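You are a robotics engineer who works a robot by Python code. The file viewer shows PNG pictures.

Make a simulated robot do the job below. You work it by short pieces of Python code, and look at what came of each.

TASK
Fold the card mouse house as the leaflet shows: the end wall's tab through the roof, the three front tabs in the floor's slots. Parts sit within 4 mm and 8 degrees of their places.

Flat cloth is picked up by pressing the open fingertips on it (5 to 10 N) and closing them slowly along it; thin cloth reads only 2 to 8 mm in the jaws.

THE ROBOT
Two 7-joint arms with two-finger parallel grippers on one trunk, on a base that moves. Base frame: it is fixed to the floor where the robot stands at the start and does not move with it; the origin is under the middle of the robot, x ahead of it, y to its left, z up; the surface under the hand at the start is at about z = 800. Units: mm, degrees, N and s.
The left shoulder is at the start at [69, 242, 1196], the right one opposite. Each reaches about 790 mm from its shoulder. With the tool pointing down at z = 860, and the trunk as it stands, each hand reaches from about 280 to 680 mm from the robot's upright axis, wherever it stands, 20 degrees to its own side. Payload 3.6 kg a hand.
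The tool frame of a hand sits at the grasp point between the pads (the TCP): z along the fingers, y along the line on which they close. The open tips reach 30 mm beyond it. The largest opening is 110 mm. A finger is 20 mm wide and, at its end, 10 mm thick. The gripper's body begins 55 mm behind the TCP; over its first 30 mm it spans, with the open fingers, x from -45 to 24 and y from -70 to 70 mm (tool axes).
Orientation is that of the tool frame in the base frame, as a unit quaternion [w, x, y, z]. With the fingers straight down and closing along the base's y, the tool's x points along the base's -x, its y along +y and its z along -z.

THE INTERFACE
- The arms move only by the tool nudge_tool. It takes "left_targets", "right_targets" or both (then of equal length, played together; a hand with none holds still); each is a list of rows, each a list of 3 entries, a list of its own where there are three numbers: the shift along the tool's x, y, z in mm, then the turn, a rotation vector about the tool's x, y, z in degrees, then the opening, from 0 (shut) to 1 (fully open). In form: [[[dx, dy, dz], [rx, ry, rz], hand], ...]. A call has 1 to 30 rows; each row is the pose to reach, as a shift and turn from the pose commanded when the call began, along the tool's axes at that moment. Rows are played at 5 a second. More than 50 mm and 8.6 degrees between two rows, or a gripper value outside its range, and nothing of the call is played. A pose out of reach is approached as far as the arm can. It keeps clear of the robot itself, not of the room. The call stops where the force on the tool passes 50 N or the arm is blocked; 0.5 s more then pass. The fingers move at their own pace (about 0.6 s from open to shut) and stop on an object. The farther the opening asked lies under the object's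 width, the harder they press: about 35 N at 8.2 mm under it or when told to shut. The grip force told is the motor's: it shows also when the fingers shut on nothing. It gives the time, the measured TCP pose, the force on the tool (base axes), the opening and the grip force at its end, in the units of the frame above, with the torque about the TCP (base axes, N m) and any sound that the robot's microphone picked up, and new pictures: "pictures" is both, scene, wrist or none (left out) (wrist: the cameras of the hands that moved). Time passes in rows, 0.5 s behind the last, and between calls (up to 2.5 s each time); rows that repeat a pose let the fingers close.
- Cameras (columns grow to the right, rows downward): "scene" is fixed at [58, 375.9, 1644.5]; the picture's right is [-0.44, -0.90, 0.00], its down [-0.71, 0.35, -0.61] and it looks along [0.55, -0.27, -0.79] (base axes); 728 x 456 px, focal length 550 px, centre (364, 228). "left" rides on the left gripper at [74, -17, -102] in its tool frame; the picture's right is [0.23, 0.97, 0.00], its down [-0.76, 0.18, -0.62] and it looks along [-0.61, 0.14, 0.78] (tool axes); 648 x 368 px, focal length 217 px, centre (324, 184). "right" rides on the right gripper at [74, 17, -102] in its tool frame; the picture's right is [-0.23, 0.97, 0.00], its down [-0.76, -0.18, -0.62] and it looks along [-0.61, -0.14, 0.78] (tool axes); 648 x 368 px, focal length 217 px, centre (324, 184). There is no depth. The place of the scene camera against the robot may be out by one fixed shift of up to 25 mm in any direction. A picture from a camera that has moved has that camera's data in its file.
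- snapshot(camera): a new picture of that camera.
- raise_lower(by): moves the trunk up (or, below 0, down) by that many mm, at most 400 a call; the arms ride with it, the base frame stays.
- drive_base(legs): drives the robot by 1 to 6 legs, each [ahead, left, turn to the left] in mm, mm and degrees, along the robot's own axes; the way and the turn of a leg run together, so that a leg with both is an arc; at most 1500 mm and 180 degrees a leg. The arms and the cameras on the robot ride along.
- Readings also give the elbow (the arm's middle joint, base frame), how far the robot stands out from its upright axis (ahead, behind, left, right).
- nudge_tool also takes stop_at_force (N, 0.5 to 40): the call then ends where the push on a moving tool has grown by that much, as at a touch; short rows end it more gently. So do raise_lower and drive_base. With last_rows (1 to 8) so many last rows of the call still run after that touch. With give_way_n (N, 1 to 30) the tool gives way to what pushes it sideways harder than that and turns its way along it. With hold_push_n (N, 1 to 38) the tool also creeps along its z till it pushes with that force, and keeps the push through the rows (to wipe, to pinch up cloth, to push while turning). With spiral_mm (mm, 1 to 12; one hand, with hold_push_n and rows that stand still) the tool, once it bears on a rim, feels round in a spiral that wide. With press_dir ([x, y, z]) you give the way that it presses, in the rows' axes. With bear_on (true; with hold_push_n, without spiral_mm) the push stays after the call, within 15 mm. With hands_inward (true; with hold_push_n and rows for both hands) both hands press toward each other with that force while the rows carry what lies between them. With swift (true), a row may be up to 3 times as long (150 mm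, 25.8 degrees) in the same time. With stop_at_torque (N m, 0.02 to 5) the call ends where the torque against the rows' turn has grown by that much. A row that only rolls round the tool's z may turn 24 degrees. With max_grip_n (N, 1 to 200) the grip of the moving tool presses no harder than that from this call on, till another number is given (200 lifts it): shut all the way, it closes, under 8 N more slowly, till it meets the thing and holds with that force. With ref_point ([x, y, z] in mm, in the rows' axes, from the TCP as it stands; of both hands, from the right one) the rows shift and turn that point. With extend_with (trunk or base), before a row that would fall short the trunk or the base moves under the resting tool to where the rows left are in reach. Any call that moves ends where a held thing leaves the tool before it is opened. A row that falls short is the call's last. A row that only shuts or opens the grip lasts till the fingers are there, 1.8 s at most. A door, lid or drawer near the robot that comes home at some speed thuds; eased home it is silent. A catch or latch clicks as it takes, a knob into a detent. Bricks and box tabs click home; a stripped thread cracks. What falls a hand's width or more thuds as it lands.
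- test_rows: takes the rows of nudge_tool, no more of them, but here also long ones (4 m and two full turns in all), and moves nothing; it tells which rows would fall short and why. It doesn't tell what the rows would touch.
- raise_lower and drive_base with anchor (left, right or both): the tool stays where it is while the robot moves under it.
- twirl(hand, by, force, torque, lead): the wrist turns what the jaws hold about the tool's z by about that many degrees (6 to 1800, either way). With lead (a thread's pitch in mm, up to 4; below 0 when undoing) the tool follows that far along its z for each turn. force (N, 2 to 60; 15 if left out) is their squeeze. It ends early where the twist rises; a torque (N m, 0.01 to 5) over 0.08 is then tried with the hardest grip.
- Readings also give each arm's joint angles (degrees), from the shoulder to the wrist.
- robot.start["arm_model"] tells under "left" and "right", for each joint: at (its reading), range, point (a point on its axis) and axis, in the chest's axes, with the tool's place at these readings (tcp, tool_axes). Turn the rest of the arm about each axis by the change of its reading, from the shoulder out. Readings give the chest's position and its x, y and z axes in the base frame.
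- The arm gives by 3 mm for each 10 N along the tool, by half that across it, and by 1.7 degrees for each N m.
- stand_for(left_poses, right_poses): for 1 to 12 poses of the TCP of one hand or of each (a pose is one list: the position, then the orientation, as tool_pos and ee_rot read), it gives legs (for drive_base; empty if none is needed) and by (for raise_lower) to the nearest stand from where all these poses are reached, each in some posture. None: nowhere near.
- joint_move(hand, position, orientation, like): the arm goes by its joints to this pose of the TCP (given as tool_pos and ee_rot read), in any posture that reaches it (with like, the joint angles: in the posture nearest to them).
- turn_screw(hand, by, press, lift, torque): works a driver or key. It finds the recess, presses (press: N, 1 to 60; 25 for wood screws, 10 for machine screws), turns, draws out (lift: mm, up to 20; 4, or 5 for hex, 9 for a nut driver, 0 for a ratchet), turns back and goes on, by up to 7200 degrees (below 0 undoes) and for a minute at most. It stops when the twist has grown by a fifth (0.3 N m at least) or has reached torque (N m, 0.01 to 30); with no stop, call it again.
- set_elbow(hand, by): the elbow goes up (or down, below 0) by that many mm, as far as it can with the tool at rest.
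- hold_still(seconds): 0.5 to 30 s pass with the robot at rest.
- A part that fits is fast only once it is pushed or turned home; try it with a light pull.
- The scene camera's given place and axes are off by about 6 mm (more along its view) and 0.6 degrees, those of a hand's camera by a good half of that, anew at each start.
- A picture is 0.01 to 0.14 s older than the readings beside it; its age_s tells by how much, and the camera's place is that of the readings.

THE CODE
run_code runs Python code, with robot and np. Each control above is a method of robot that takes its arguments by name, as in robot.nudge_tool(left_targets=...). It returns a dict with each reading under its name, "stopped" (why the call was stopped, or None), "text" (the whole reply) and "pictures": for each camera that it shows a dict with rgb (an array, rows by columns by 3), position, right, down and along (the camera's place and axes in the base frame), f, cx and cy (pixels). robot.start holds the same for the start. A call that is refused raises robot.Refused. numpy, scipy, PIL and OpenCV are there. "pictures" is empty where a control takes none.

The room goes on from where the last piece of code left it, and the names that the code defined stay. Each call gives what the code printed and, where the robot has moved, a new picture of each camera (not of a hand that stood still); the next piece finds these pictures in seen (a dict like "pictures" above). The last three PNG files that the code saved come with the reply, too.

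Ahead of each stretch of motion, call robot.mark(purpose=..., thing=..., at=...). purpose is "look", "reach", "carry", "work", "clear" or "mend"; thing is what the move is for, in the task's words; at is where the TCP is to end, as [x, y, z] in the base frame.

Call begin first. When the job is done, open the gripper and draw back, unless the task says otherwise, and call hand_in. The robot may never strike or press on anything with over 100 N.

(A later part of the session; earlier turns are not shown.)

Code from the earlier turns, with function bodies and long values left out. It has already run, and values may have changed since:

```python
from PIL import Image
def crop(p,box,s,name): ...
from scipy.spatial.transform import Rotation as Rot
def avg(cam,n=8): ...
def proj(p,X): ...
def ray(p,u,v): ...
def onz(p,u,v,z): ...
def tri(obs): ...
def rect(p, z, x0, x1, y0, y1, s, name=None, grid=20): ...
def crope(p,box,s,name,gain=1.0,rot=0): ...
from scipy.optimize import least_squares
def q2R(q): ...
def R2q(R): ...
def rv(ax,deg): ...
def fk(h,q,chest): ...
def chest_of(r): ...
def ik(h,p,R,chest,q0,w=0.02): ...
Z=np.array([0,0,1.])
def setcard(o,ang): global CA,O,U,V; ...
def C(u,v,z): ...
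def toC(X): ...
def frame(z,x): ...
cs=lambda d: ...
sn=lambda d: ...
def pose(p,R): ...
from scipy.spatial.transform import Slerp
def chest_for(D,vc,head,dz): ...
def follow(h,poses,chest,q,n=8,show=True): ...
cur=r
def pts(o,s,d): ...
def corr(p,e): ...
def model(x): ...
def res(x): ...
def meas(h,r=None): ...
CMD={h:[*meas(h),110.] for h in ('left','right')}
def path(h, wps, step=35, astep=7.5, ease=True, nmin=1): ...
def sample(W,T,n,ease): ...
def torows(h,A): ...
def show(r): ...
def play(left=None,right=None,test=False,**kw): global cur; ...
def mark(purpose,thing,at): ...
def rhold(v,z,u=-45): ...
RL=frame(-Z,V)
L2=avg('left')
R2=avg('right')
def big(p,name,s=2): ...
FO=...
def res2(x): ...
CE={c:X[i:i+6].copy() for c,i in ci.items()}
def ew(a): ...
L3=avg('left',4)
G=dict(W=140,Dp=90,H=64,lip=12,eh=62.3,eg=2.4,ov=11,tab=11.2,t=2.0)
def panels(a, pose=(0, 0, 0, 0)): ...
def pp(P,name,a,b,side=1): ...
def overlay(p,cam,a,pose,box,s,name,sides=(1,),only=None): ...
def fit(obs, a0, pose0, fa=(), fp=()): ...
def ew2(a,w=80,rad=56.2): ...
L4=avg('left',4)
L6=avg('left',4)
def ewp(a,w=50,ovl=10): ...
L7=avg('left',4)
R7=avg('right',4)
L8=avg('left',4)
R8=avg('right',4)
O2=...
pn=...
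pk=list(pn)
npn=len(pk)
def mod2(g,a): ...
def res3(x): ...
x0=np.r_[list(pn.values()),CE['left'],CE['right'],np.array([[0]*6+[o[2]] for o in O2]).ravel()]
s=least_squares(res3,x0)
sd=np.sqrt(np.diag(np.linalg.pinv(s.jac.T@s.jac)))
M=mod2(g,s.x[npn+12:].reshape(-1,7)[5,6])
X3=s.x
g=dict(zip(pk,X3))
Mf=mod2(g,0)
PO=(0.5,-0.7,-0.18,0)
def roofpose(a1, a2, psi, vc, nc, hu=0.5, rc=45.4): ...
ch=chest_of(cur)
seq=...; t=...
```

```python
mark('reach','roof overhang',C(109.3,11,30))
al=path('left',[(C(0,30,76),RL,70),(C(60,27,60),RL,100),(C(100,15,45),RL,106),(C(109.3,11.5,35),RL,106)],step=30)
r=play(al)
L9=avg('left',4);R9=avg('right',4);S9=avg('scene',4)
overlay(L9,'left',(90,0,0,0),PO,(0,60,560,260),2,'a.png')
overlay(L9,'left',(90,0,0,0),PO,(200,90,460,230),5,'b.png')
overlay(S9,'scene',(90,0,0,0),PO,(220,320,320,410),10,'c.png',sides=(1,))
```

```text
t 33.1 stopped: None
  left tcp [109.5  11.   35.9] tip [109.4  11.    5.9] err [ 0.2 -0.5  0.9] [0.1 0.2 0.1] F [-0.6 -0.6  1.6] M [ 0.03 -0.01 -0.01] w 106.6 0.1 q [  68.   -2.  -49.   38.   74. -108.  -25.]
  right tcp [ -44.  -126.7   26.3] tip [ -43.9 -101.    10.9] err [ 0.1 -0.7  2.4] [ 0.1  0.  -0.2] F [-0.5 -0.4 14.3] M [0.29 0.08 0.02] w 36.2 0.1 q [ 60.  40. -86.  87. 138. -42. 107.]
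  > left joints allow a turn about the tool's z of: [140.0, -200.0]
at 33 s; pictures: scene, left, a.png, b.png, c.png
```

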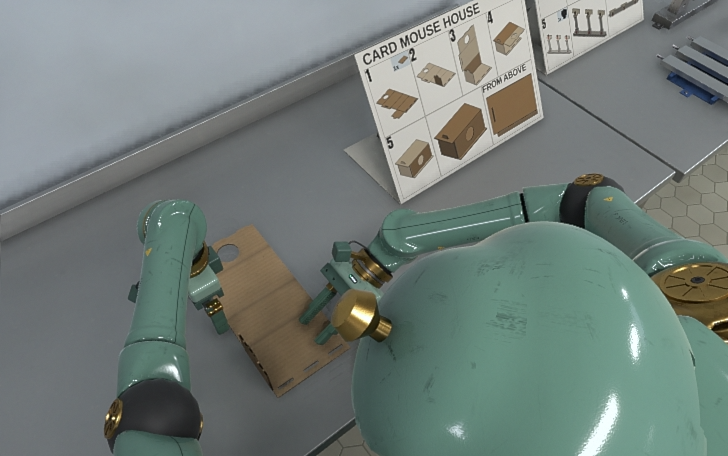

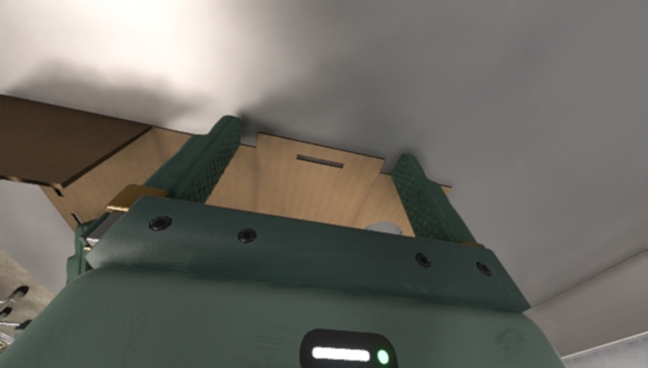

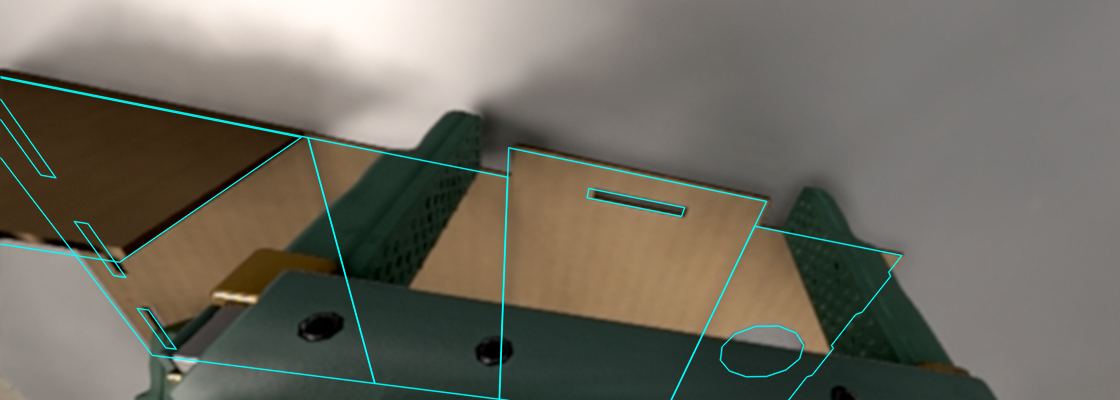

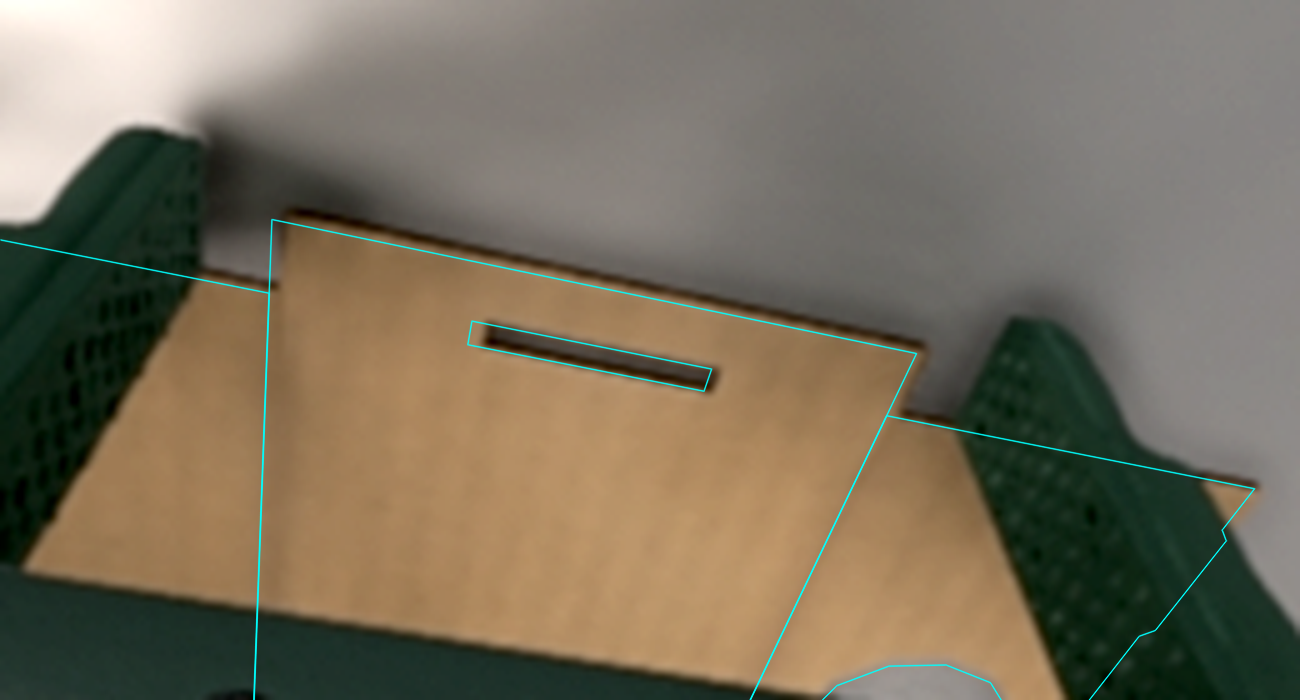

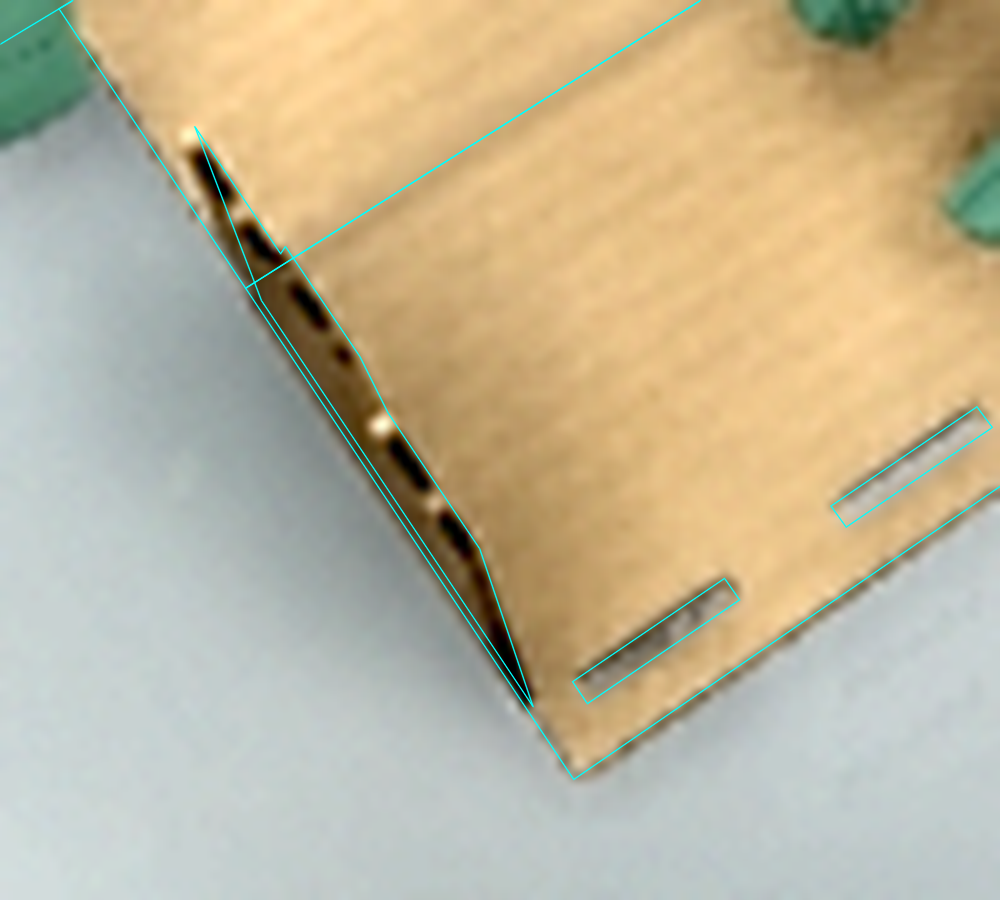

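```python
def ob(c,p,o,s,L): return [(c,p,k,a,b,sd_,o[0]+u/s,o[1]+v/s) for k,a,b,sd_,u,v in L]
a,po=fit(ob('left',L9,(200,90),5,[('roof',0,11.3,1,284,215),('roof',90.7,11.3,1,927,350),('roof',0,0,1,281,291),('roof',90.7,0,1,897,415),('roof',28.5,-2.2,1,482,348),('roof',62.3,-2.2,1,712,394),('front',61.7,0,1,1260,489)]),(90,0,0,0),PO,fp=(0,1,2))
crope(L9,(0,90,180,240),7,'a.png',gain=.7)
d=np.abs(R9['rgb'].astype(int)-R8['rgb'].astype(int))[:120,220:420].sum(2);Image.fromarray(np.clip(d*4,0,255).astype(np.uint8)).resize((1000,600)).save('b.png')
```

```text
angles [90  0  0  0] pose [ 2.   0.3 -0.4  0. ] res [-0.1  0.4  0.1  0.7 -0.2 -0.  -0.1  0.1  0.2 -0.5 -0.3 -0.6  0.4  0.1]
at 33 s; pictures: a.png, b.png
```

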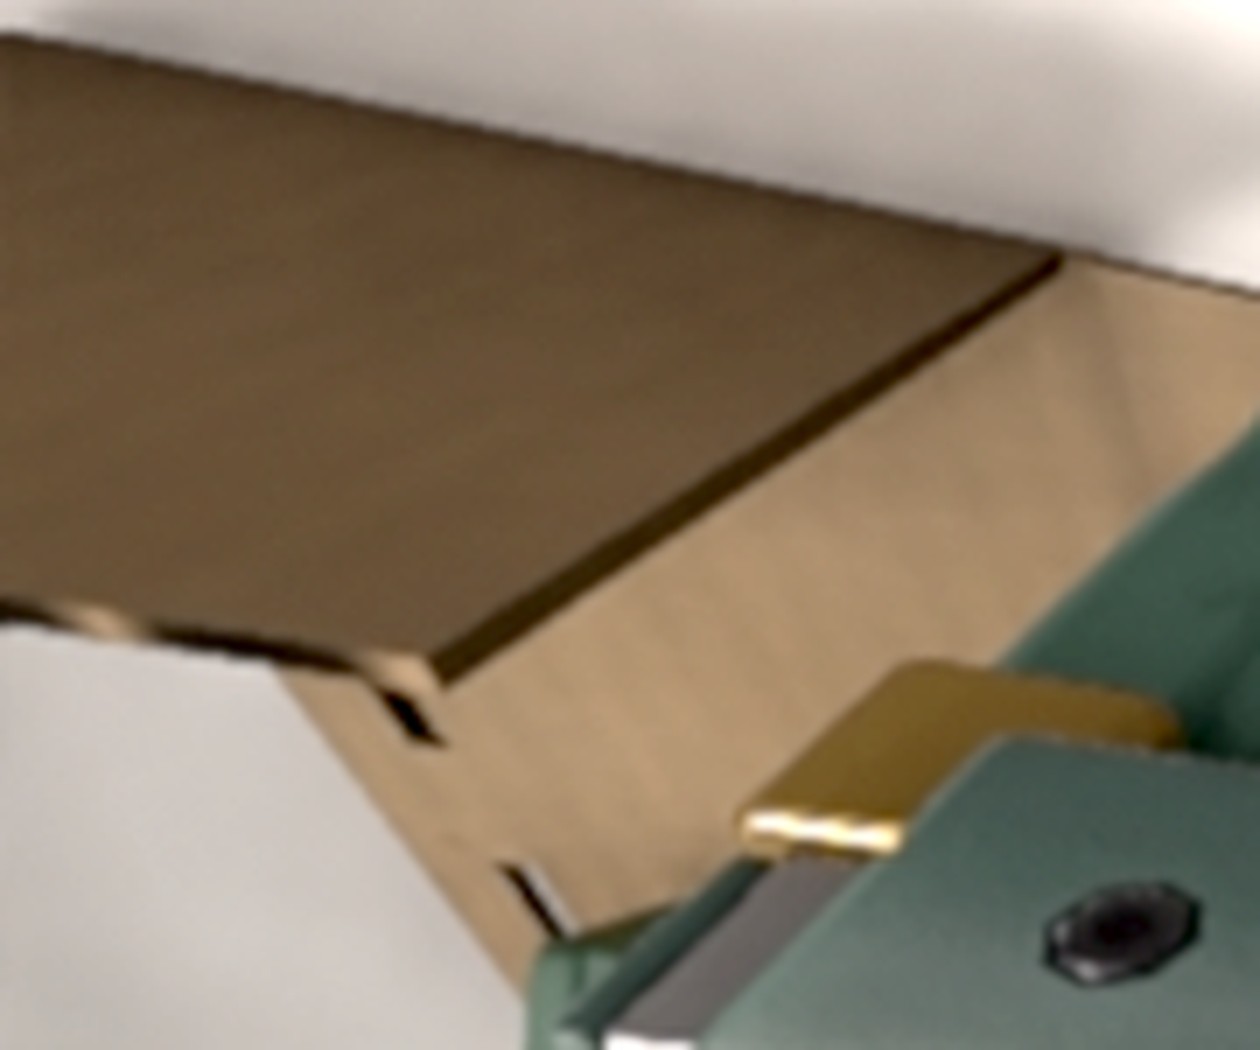

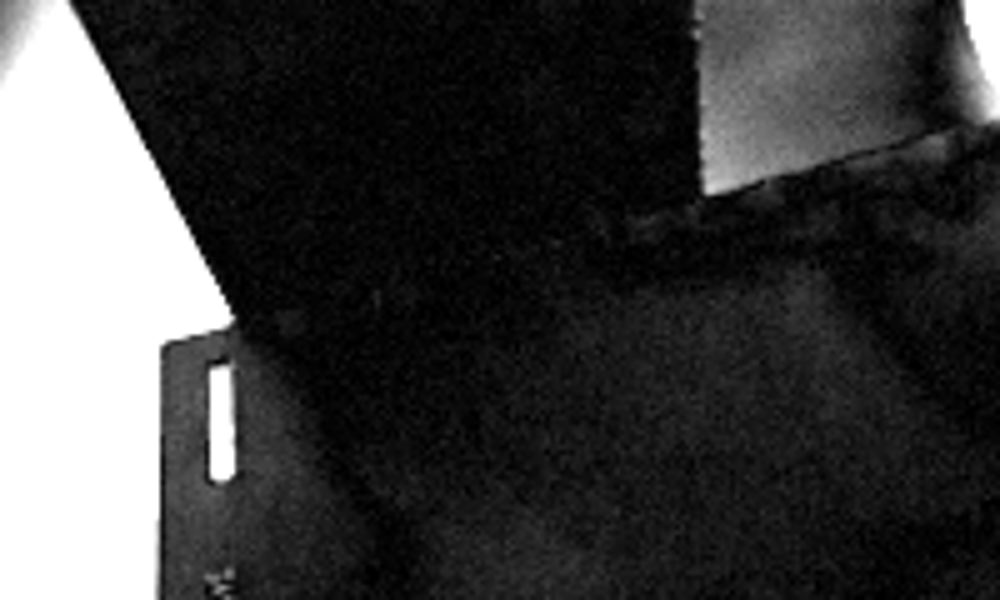

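```python
fit(ob('left',L9,(200,90),5,[('roof',0,11.3,1,284,215),('roof',90.7,11.3,1,927,350),('roof',0,0,1,281,291),('roof',90.7,0,1,897,415),('roof',28.5,-2.2,1,482,348),('roof',62.3,-2.2,1,712,394),('front',61.7,0,1,1260,489)])+ob('left',L9,(0,90),7,[('end',62.5,-2.9,1,447,690),('end',62.5,-2.9,-1,425,657),('end',1,-2.9,1,1062,267)]),(90,0,0,0),PO,fa=(0,),fp=(0,1,2,3))
tp,tR=meas('left');print(tR.T@(L9['position']-tp))
mark('reach','roof overhang',C(110.3,11.5,30))
r=play([(C(110.3,11.5,30+z),RL,w) for z,w in ((3.2,103),(1.8,100),(.6,100),(-.4,100),(-1.2,100),(-2,100),(-2.7,100),(-3.4,100),(-4,100))],stop_at_force=3)
L10=avg('left',4);crope(L10,(200,90,460,230),5,'a.png',gain=.8)
```

```text
angles [89.4  0.   0.   0. ] pose [ 2.   0.2 -0.5 -0.6] res [ 0.3  0.3 -0.1  0.6  0.1 -0.2 -0.2  0.   0.3 -0.7 -0.4 -0.8 -0.   0.
 -0.5 -0.2  0.1  0.5  0.7  0.1]
[  73.9600032   -16.82099947 -100.39557711]
t 35.0 stopped: stopped in row 7 (left hand): the force on the tool changed by as much as was asked; the commanded pose now lies on the row's line, as far along as the tool got
  left tcp [110.5  10.2  29.8] tip [110.6  10.3  -0.2] err [ 0.  -0.   0.2] [0. 0. 0.] F [ 0.3 -0.2  0.8] M [ 0.02  0.01 -0.01] w 99.8 0.0 q [  68.   -3.  -49.   36.   73. -105.  -26.]
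  right tcp [ -44.2 -126.8   26.3] tip [ -44.2 -101.    10.9] err [-0.2 -0.8  2.4] [ 0.1  0.  -0.2] F [-0.6 -0.4 15.2] M [0.27 0.08 0.02] w 36.2 0.1 q [ 60.  40. -86.  87. 138. -42. 107.]
  > left joints allow a turn about the tool's z of: [140.0, -200.0]
  > stopped in row 7 (left hand): the force on the tool changed by as much as was asked; the commanded pose now lies on the row's line, as far along as the tool got
at 35 s; pictures: scene, left, a.png
```

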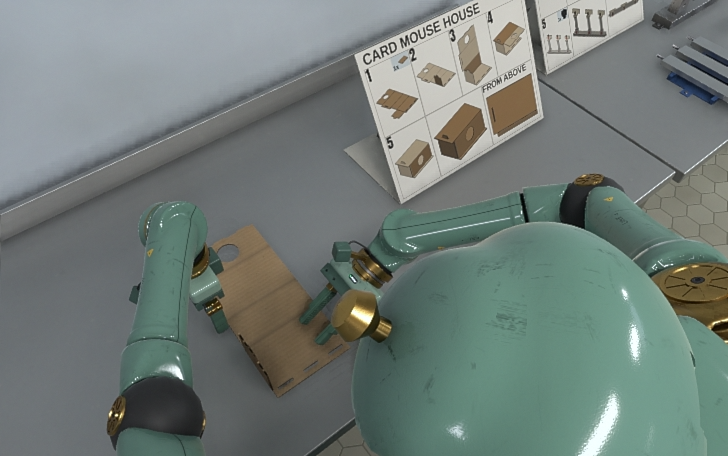

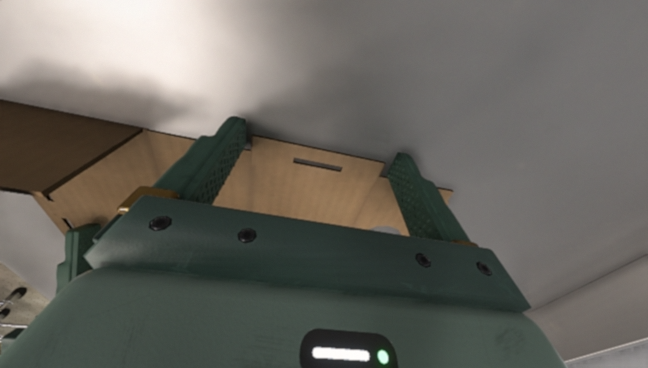

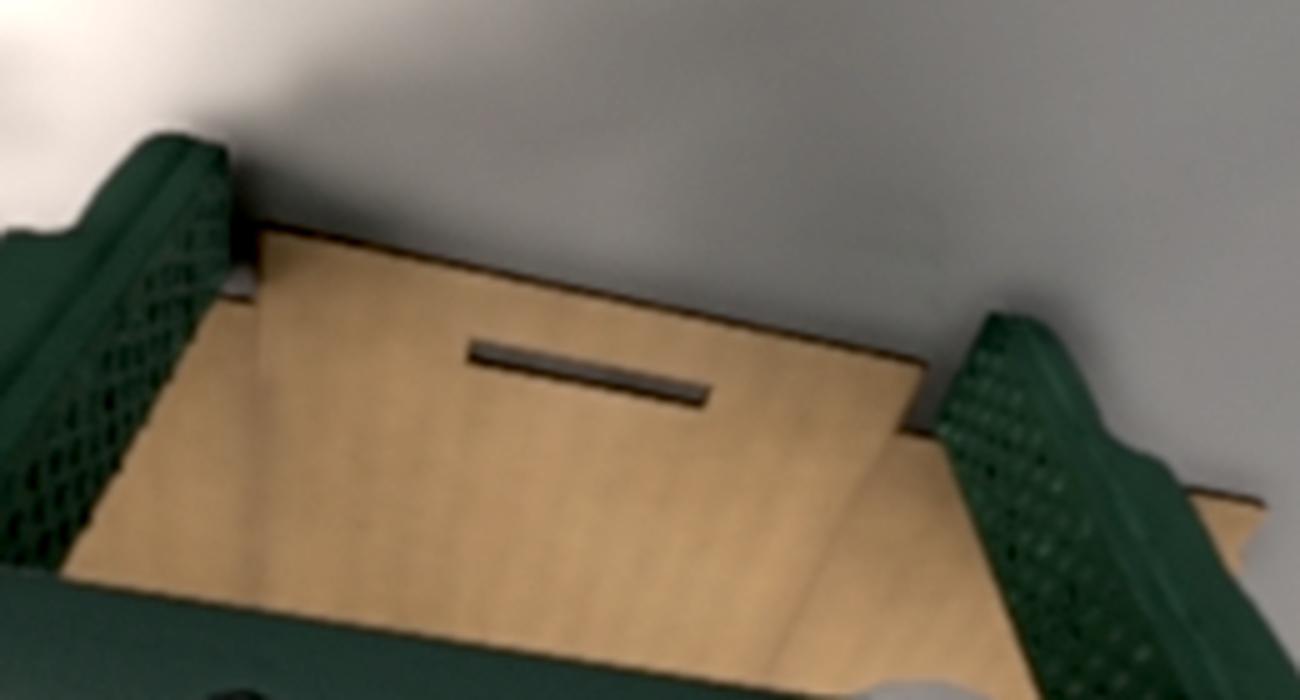

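```python
p0,Rc,_=CMD['left'];p1=p0-0.8*U+0.3*V+0.1*Z
mark('reach','roof overhang',p1)
r=play([(p1,Rc,94),(p1,Rc,85)],max_grip_n=12)
L11=avg('left',4);crope(L11,(200,90,460,230),5,'a.png',gain=.8)
pg=CMD['left'][0].copy();Rg=CMD['left'][1].copy()
tip0=pg+30*Rg[:,2]           # tip centre, on the table
HP=tip0-108.8*U+1.1*Z        # floor crease, in commanded terms
print(toC(tip0),toC(HP))
def gp(a1,a2,psi,dv=0,dn=0,dr=0,w=85):
    # pivot in the pads about the middle of the overlap
    piv=tip0-4.0*V+1.2*Z
    Rp=rv(-U,psi);p=piv+Rp@(pg-piv)+dv*V+dn*Z+dr*U;R=Rp@Rg
    h2=HP+63.4*U;R2_=rv(-V,a2);p=h2+R2_@(p-h2);R=R2_@R
    R1_=rv(-V,a1);return HP+R1_@(p-HP),R1_@R,w
print(toC(gp(90,90,95)[0]),gp(90,90,95)[1].round(2))
if 88<r['left_grip_width']<93:
    mark('work','fold the back wall up',gp(90,0,70)[0])
    r=play([gp(a,0,ps) for a,ps in ((2,0),(6,0),(12,0),(19,0),(26,0),(33,1),(40,4),(45,8),(48,11))])
    L12=avg('left',4);R12=avg('right',4);crope(L12,(200,90,460,230),5,'b.png',gain=.8)
    overlay(R12,'right',(90,48,0,0),PO,(200,0,648,230),3,'c.png')
```

```text
t 36.3 stopped: None
  left tcp [110.1  10.5  30.3] tip [110.2  10.7   0.3] err [ 0.4 -0.   0.6] [ 0.1 -0.3 -0.1] F [0.1 0.9 0.6] M [ 0.06 -0.02  0.02] w 89.6 10.3 q [  67.   -3.  -49.   38.   73. -106.  -26.]
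  right tcp [ -44.1 -126.7   26.3] tip [ -44.  -100.9   10.9] err [-0.  -0.7  2.4] [ 0.1  0.  -0.2] F [ 0.4  0.2 14.1] M [ 0.27  0.08 -0.01] w 36.2 0.1 q [ 60.  40. -86.  87. 138. -42. 107.]
  > left joints allow a turn about the tool's z of: [140.0, -200.0]
[109.71284858  10.64901332  -0.3399343 ] [ 0.91284858 10.64901332  0.7600657 ]
[-44.47817229  34.99803531  70.47082497] [[ 0.02 -0.98  0.21]
 [-0.08 -0.21 -0.97]
 [ 1.   -0.   -0.08]]
t 38.7 stopped: None
  left tcp [ 53.2  15.8 100.9] tip [75.3 10.1 81.3] err [ 0.1 -0.2  0.8] [-0.2 -0.3  0.1] F [ 2.9 -0.3  0.4] M [-0.06 -0.1   0.17] w 89.3 9.6 q [ 45.  26. -58. 108.  33. -84.  -5.]
  right tcp [ -44.  -126.6   26.3] tip [ -44.  -100.9   10.9] err [ 0.1 -0.6  2.4] [0. 0. 0.] F [-0.2  0.4 15. ] M [ 0.29  0.05 -0.01] w 36.2 0.1 q [ 60.  40. -86.  87. 138. -42. 107.]
  > left joints allow a turn about the tool's z of: [240.0, -130.0]
at 39 s; pictures: scene, left, a.png, b.png, c.png
```

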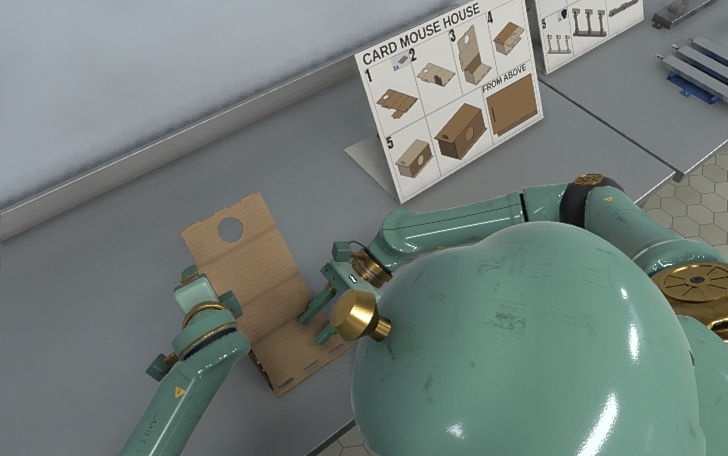

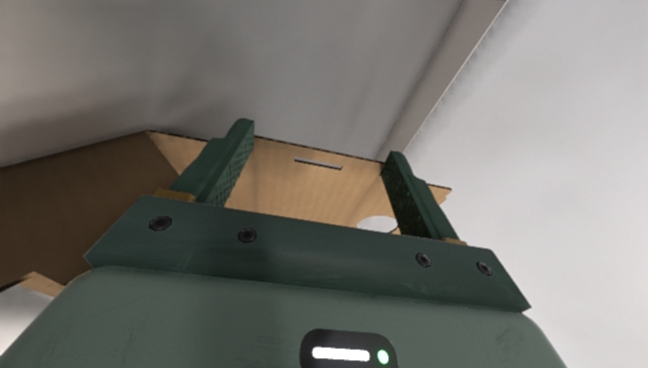

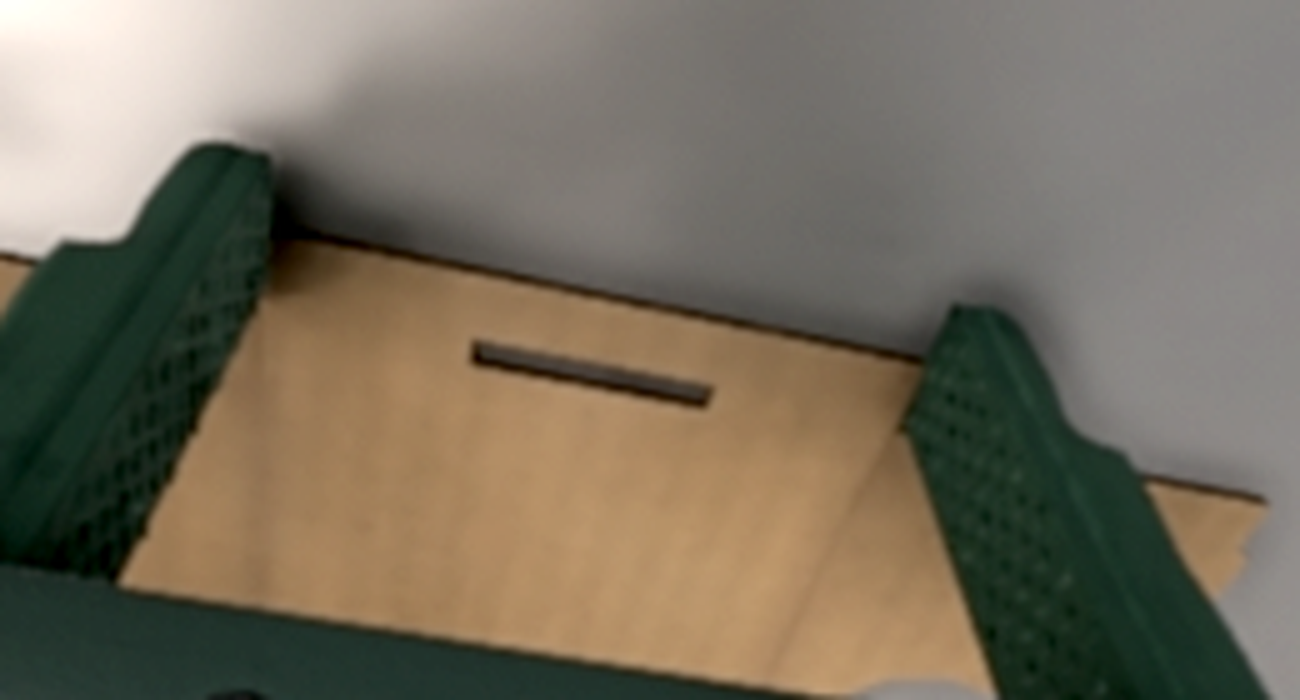

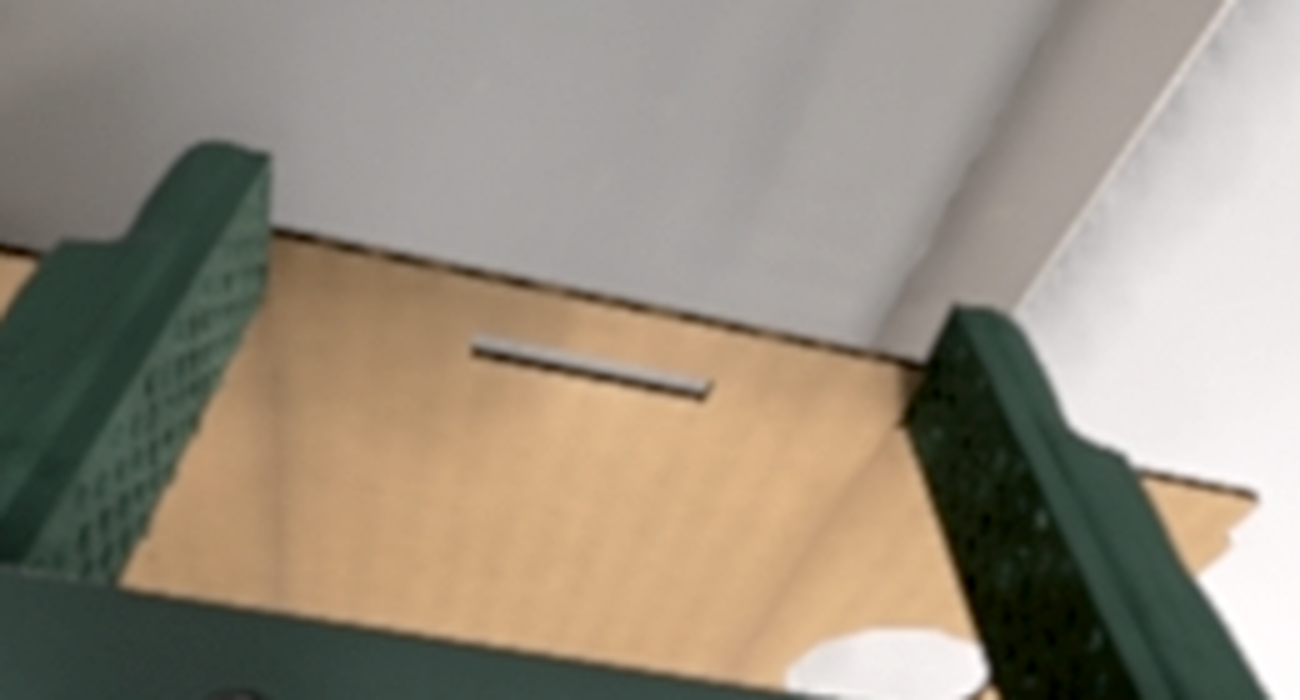

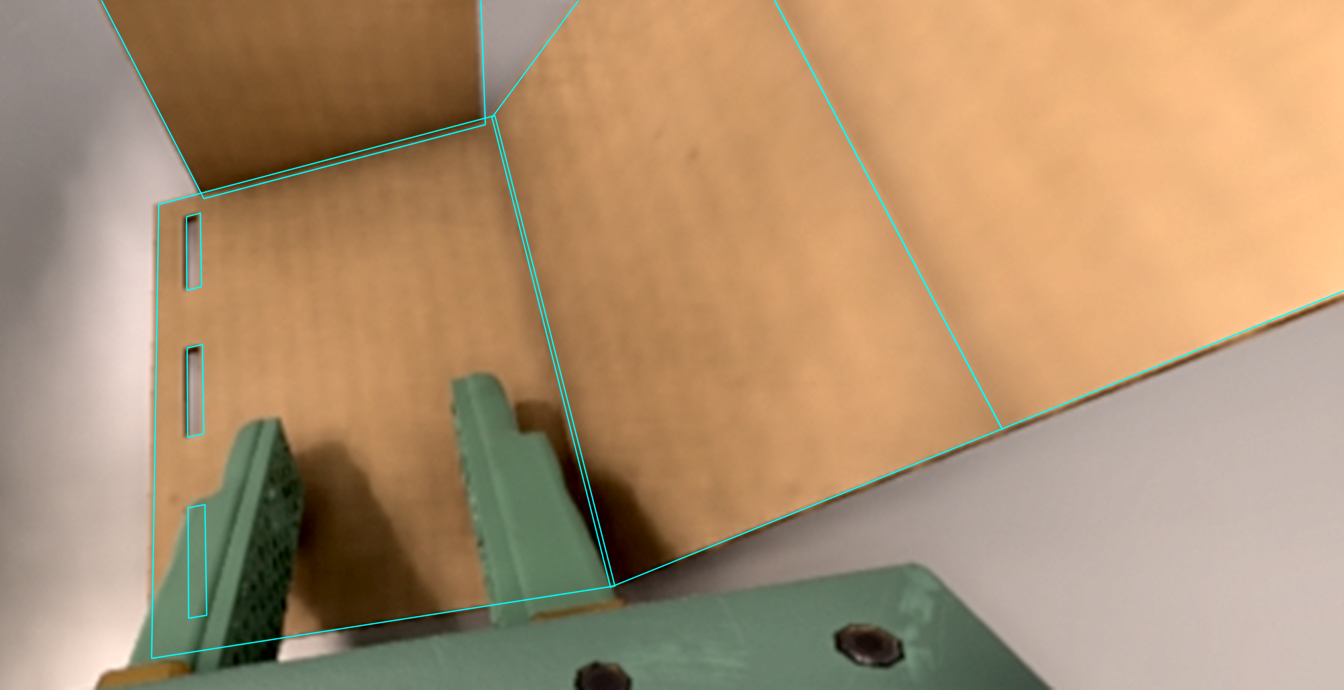

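```python
mark('work','fold the back wall up',gp(90,0,70)[0])
A=np.linspace(48,90,13)[1:];PS=np.linspace(11,70,13)[1:]
r=play([gp(a,0,ps) for a,ps in zip(A,PS)])
L13=avg('left',4);R13=avg('right',4)
overlay(L13,'left',(90,90,0,0),PO,(100,50,540,260),3,'a.png',sides=(-1,))
crope(L13,(200,90,460,230),5,'b.png',gain=.8)
overlay(R13,'right',(90,90,0,0),PO,(200,0,648,230),3,'c.png')
```

```text
t 39.9 stopped: stopped in row 4 (left hand): the held thing left the tool; the commanded pose is now the measured one
  left tcp [ 32.7  24.5 106.9] tip [55.6  9.7 94.4] err [-0.1  0.1 -0.1] [0. 0. 0.] F [-0.3  0.6 -0.9] M [ 0.03 -0.03  0.  ] w 86.2 0.1 q [ 40.  40. -60. 113.  17. -45. -16.]
  right tcp [ -44.1 -126.8   26.3] tip [ -44.1 -101.    10.9] err [-0.1 -0.8  2.4] [ 0.1  0.  -0.2] F [ 0.8  0.3 15.1] M [ 0.32  0.06 -0.01] w 36.2 0.0 q [ 60.  40. -86.  87. 138. -42. 107.]
  > left joints allow a turn about the tool's z of: [250.0, -170.0]
  > stopped in row 4 (left hand): the held thing left the tool; the commanded pose is now the measured one
at 40 s; pictures: scene, left, a.png, b.png, c.png
```

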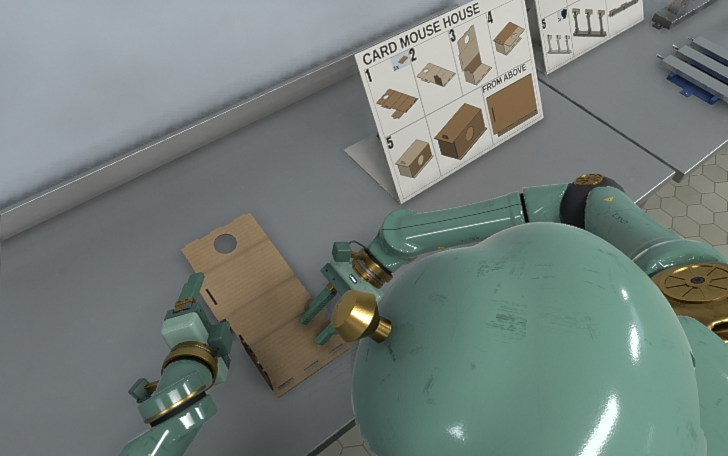

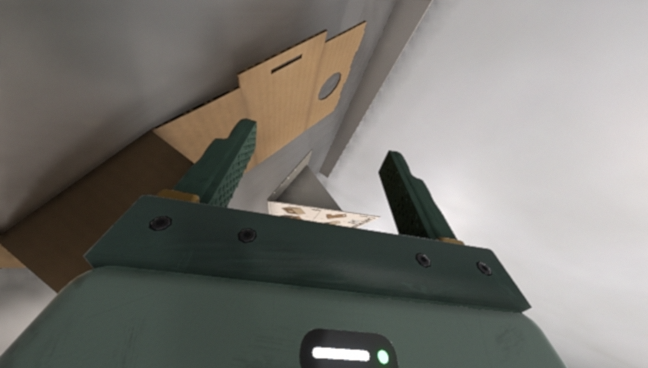

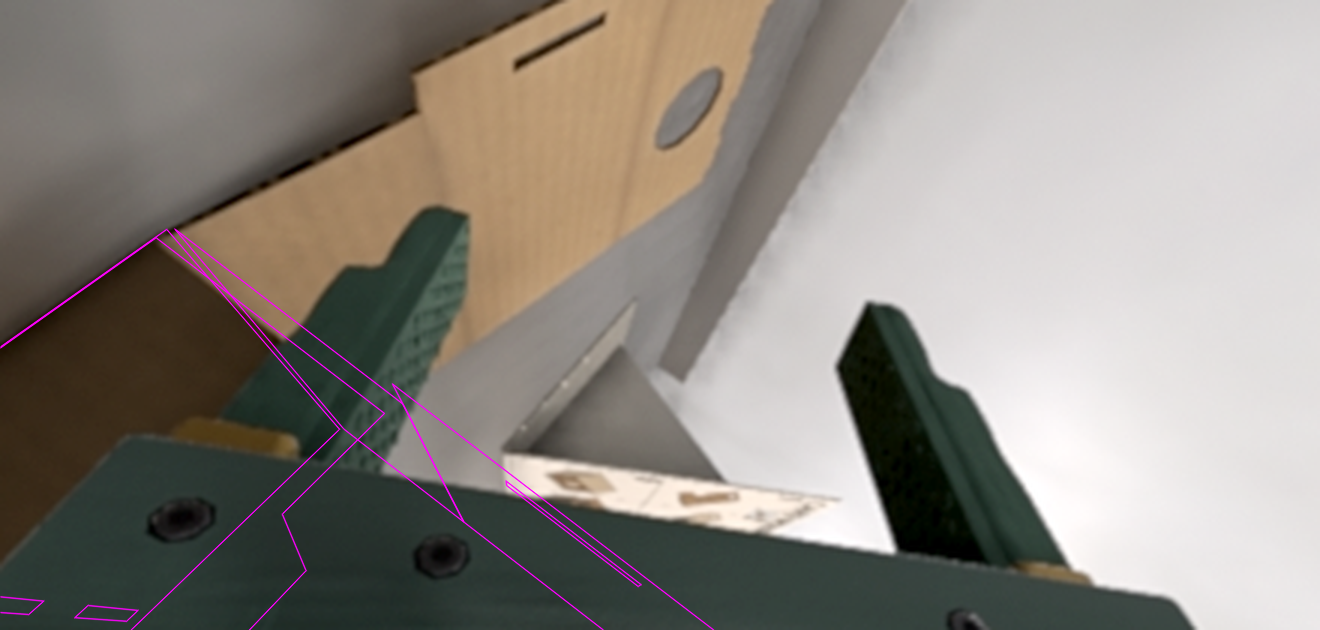

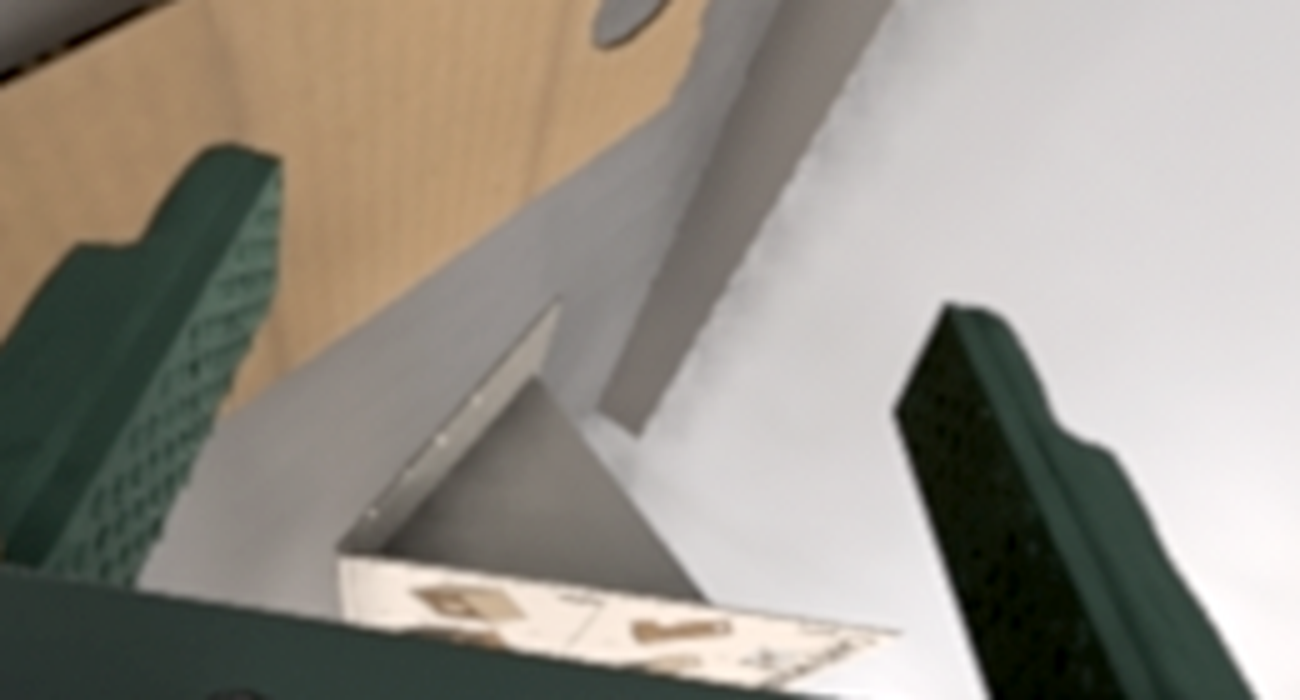

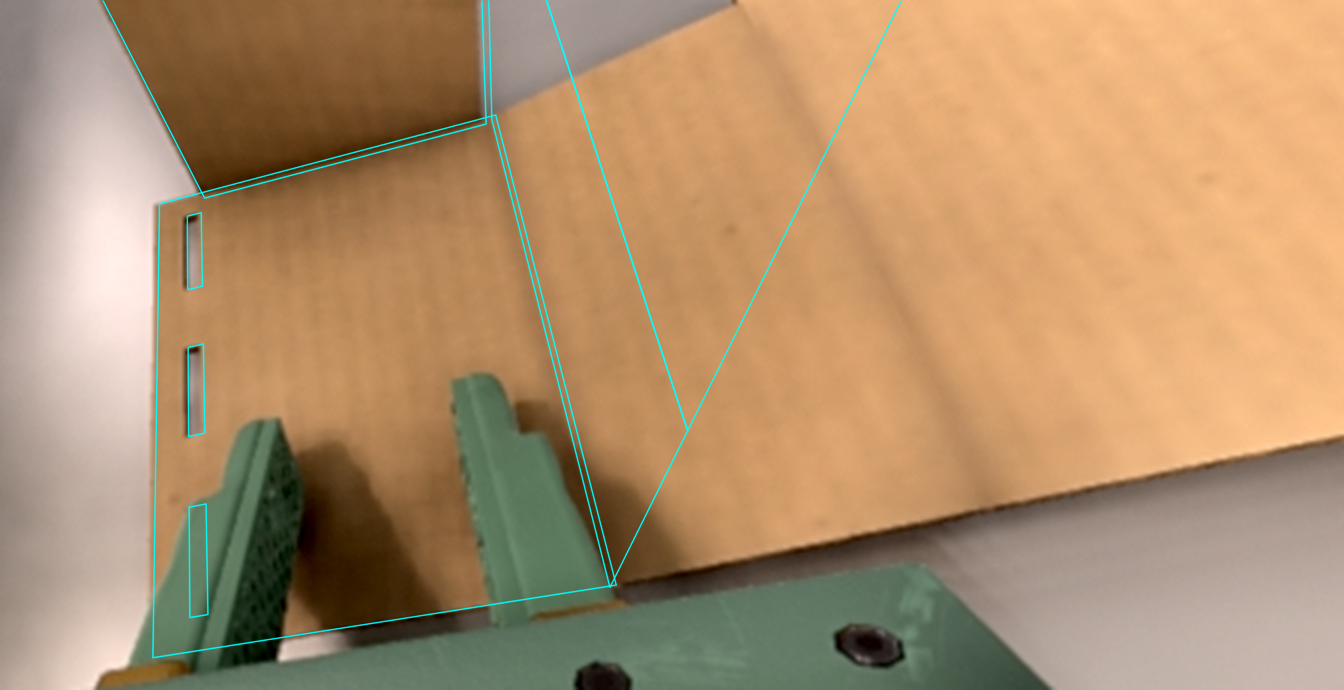

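```python
a,po=fit(ob('left',L13,(100,50),3,[('roof',0,11.3,1,414,76),('roof',0,0,1,418,113),('roof',28.5,0,1,515,66),('roof',62.3,0,1,604,20),('front',61.7,-140,1,702,183)])+ob('left',L13,(0,0),1,[('roof',90.7,11.3,1,327,31),('front',61.7,0,1,367,21)])+ob('right',R13,(200,0),3,[('roof',0,0,1,737,5)]),(89.5,17,0,0),(1,-.3,-.3,0),fa=(1,2,3))
aa=a
PO=(0.8,-0.5,-0.2,0)
def ee(th,mx=0):
    m=max(th,mx);return th-max(0,.57*(m-17))
from scipy.optimize import brentq
for a1 in (25,30,40,50,55,60,70,80,90):
    print(a1,[round(brentq(lambda a2:ee(a2)*(r_+63.4*cs(a2))-ee(a1,55)*r_,0,75),1) for r_ in (114,83)])
TILT=26
RP=frame(-cs(TILT)*V-sn(TILT)*Z,Z)
def push(a1,a2,vt=-20,a3=0,r_lo=83,w=0):
    P=panels((90,a1,a2,a3),PO);ph=a1+a2
    top=10/cs(TILT)+(-vt)*np.tan(np.radians(TILT));lo=-9.5*cs(TILT)
    if ph<=90: c=toC(pp(P,'front',r_lo+top-lo-90.7,0,-1));dz=top
    else: c=toC(pp(P,'roof',r_lo,0,-1));dz=lo
    tip=C(c[0]+9.5,vt,c[2]-dz)
    return tip-30*RP[:,2],RP,w
print(toC(push(aa[1],aa[2],a3=aa[3])[0]+30*RP[:,2]))
def tipat(u,v,z,R=None,w=0):
    R=RP if R is None else R; return C(u,v,z)-30*R[:,2],R,w
Rc=CMD['left'][1];sl=Slerp([0,1],Rot.from_matrix([Rc,RP]));print(np.degrees(Rot.from_matrix(RP@Rc.T).magnitude()))
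wps=[tipat(95,35,105,sl(.3).as_matrix(),55),tipat(150,45,80,sl(.65).as_matrix(),15),tipat(180,35,35,sl(.95).as_matrix(),0),tipat(180,20,19,RP,0),tipat(180,-20,17,RP,0)]
al=path('left',wps,step=25,astep=7.8);print(len(al))
def clear(A):
    for p,R,w in A:
        body=np.array([toC(p+R@[x,y,z]) for x in(-45,24) for y in(-70,70) for z in(-55,-85)])
        print('tip',toC(p+30*R[:,2]).round(),'body minz %.0f minv %.0f'%(body[:,2].min(),body[:,1].min()),'cam',toC(p+R@[80,-19,-110]).round(),'wrist',toC(p+R@[0,0,-190]).round())
clear(al[::2]);play(al,test=True)
q=follow('left',[w[:2] for w in wps]+[push(*a)[:2] for a in ((40,12),(55,29),(70,34),(90,56),(90,90))],chest_of(cur),cur['left_joint angles'],n=5)
```

```text
angles [89.5 10.7 -0.2 -0.8] pose [ 1.  -0.3 -0.3  0. ] res [ 1.1 -1.5  2.1 -1.7 -0.4 -1.1  0.8 -1.4 -0.5  0.2  0.6  0.5 -0.6  0.9
  2.5 -0.4]
25 [2.1, 1.9]
30 [5.4, 4.7]
40 [11.9, 10.5]
50 [20.8, 16.4]
55 [29.8, 23.0]
60 [33.9, 26.5]
70 [43.4, 34.2]
80 [55.4, 43.4]
Traceback (most recent call last):
  File "code32", line 9, in <module>
    print(a1,[round(brentq(lambda a2:ee(a2)*(r_+63.4*cs(a2))-ee(a1,55)*r_,0,75),1) for r_ in (114,83)])
                    ~~~~~~^^^^^^^^^^^^^^^^^^^^^^^^^^^^^^^^^^^^^^^^^^^^^^^^^^^^^
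ValueError: f(a) and f(b) must have different signs
at 40 s; pictures: none, as the robot has not moved
```

```python
L14=avg('left',4);R14=avg('right',4);S14=avg('scene',4)
overlay(L14,'left',aa,PO,(120,0,420,200),4,'a.png')
overlay(R14,'right',aa,PO,(200,0,648,230),3,'b.png')
overlay(S14,'scene',aa,PO,(160,200,370,410),5,'c.png')
```

```text
at 40 s; pictures: a.png, b.png, c.png
```

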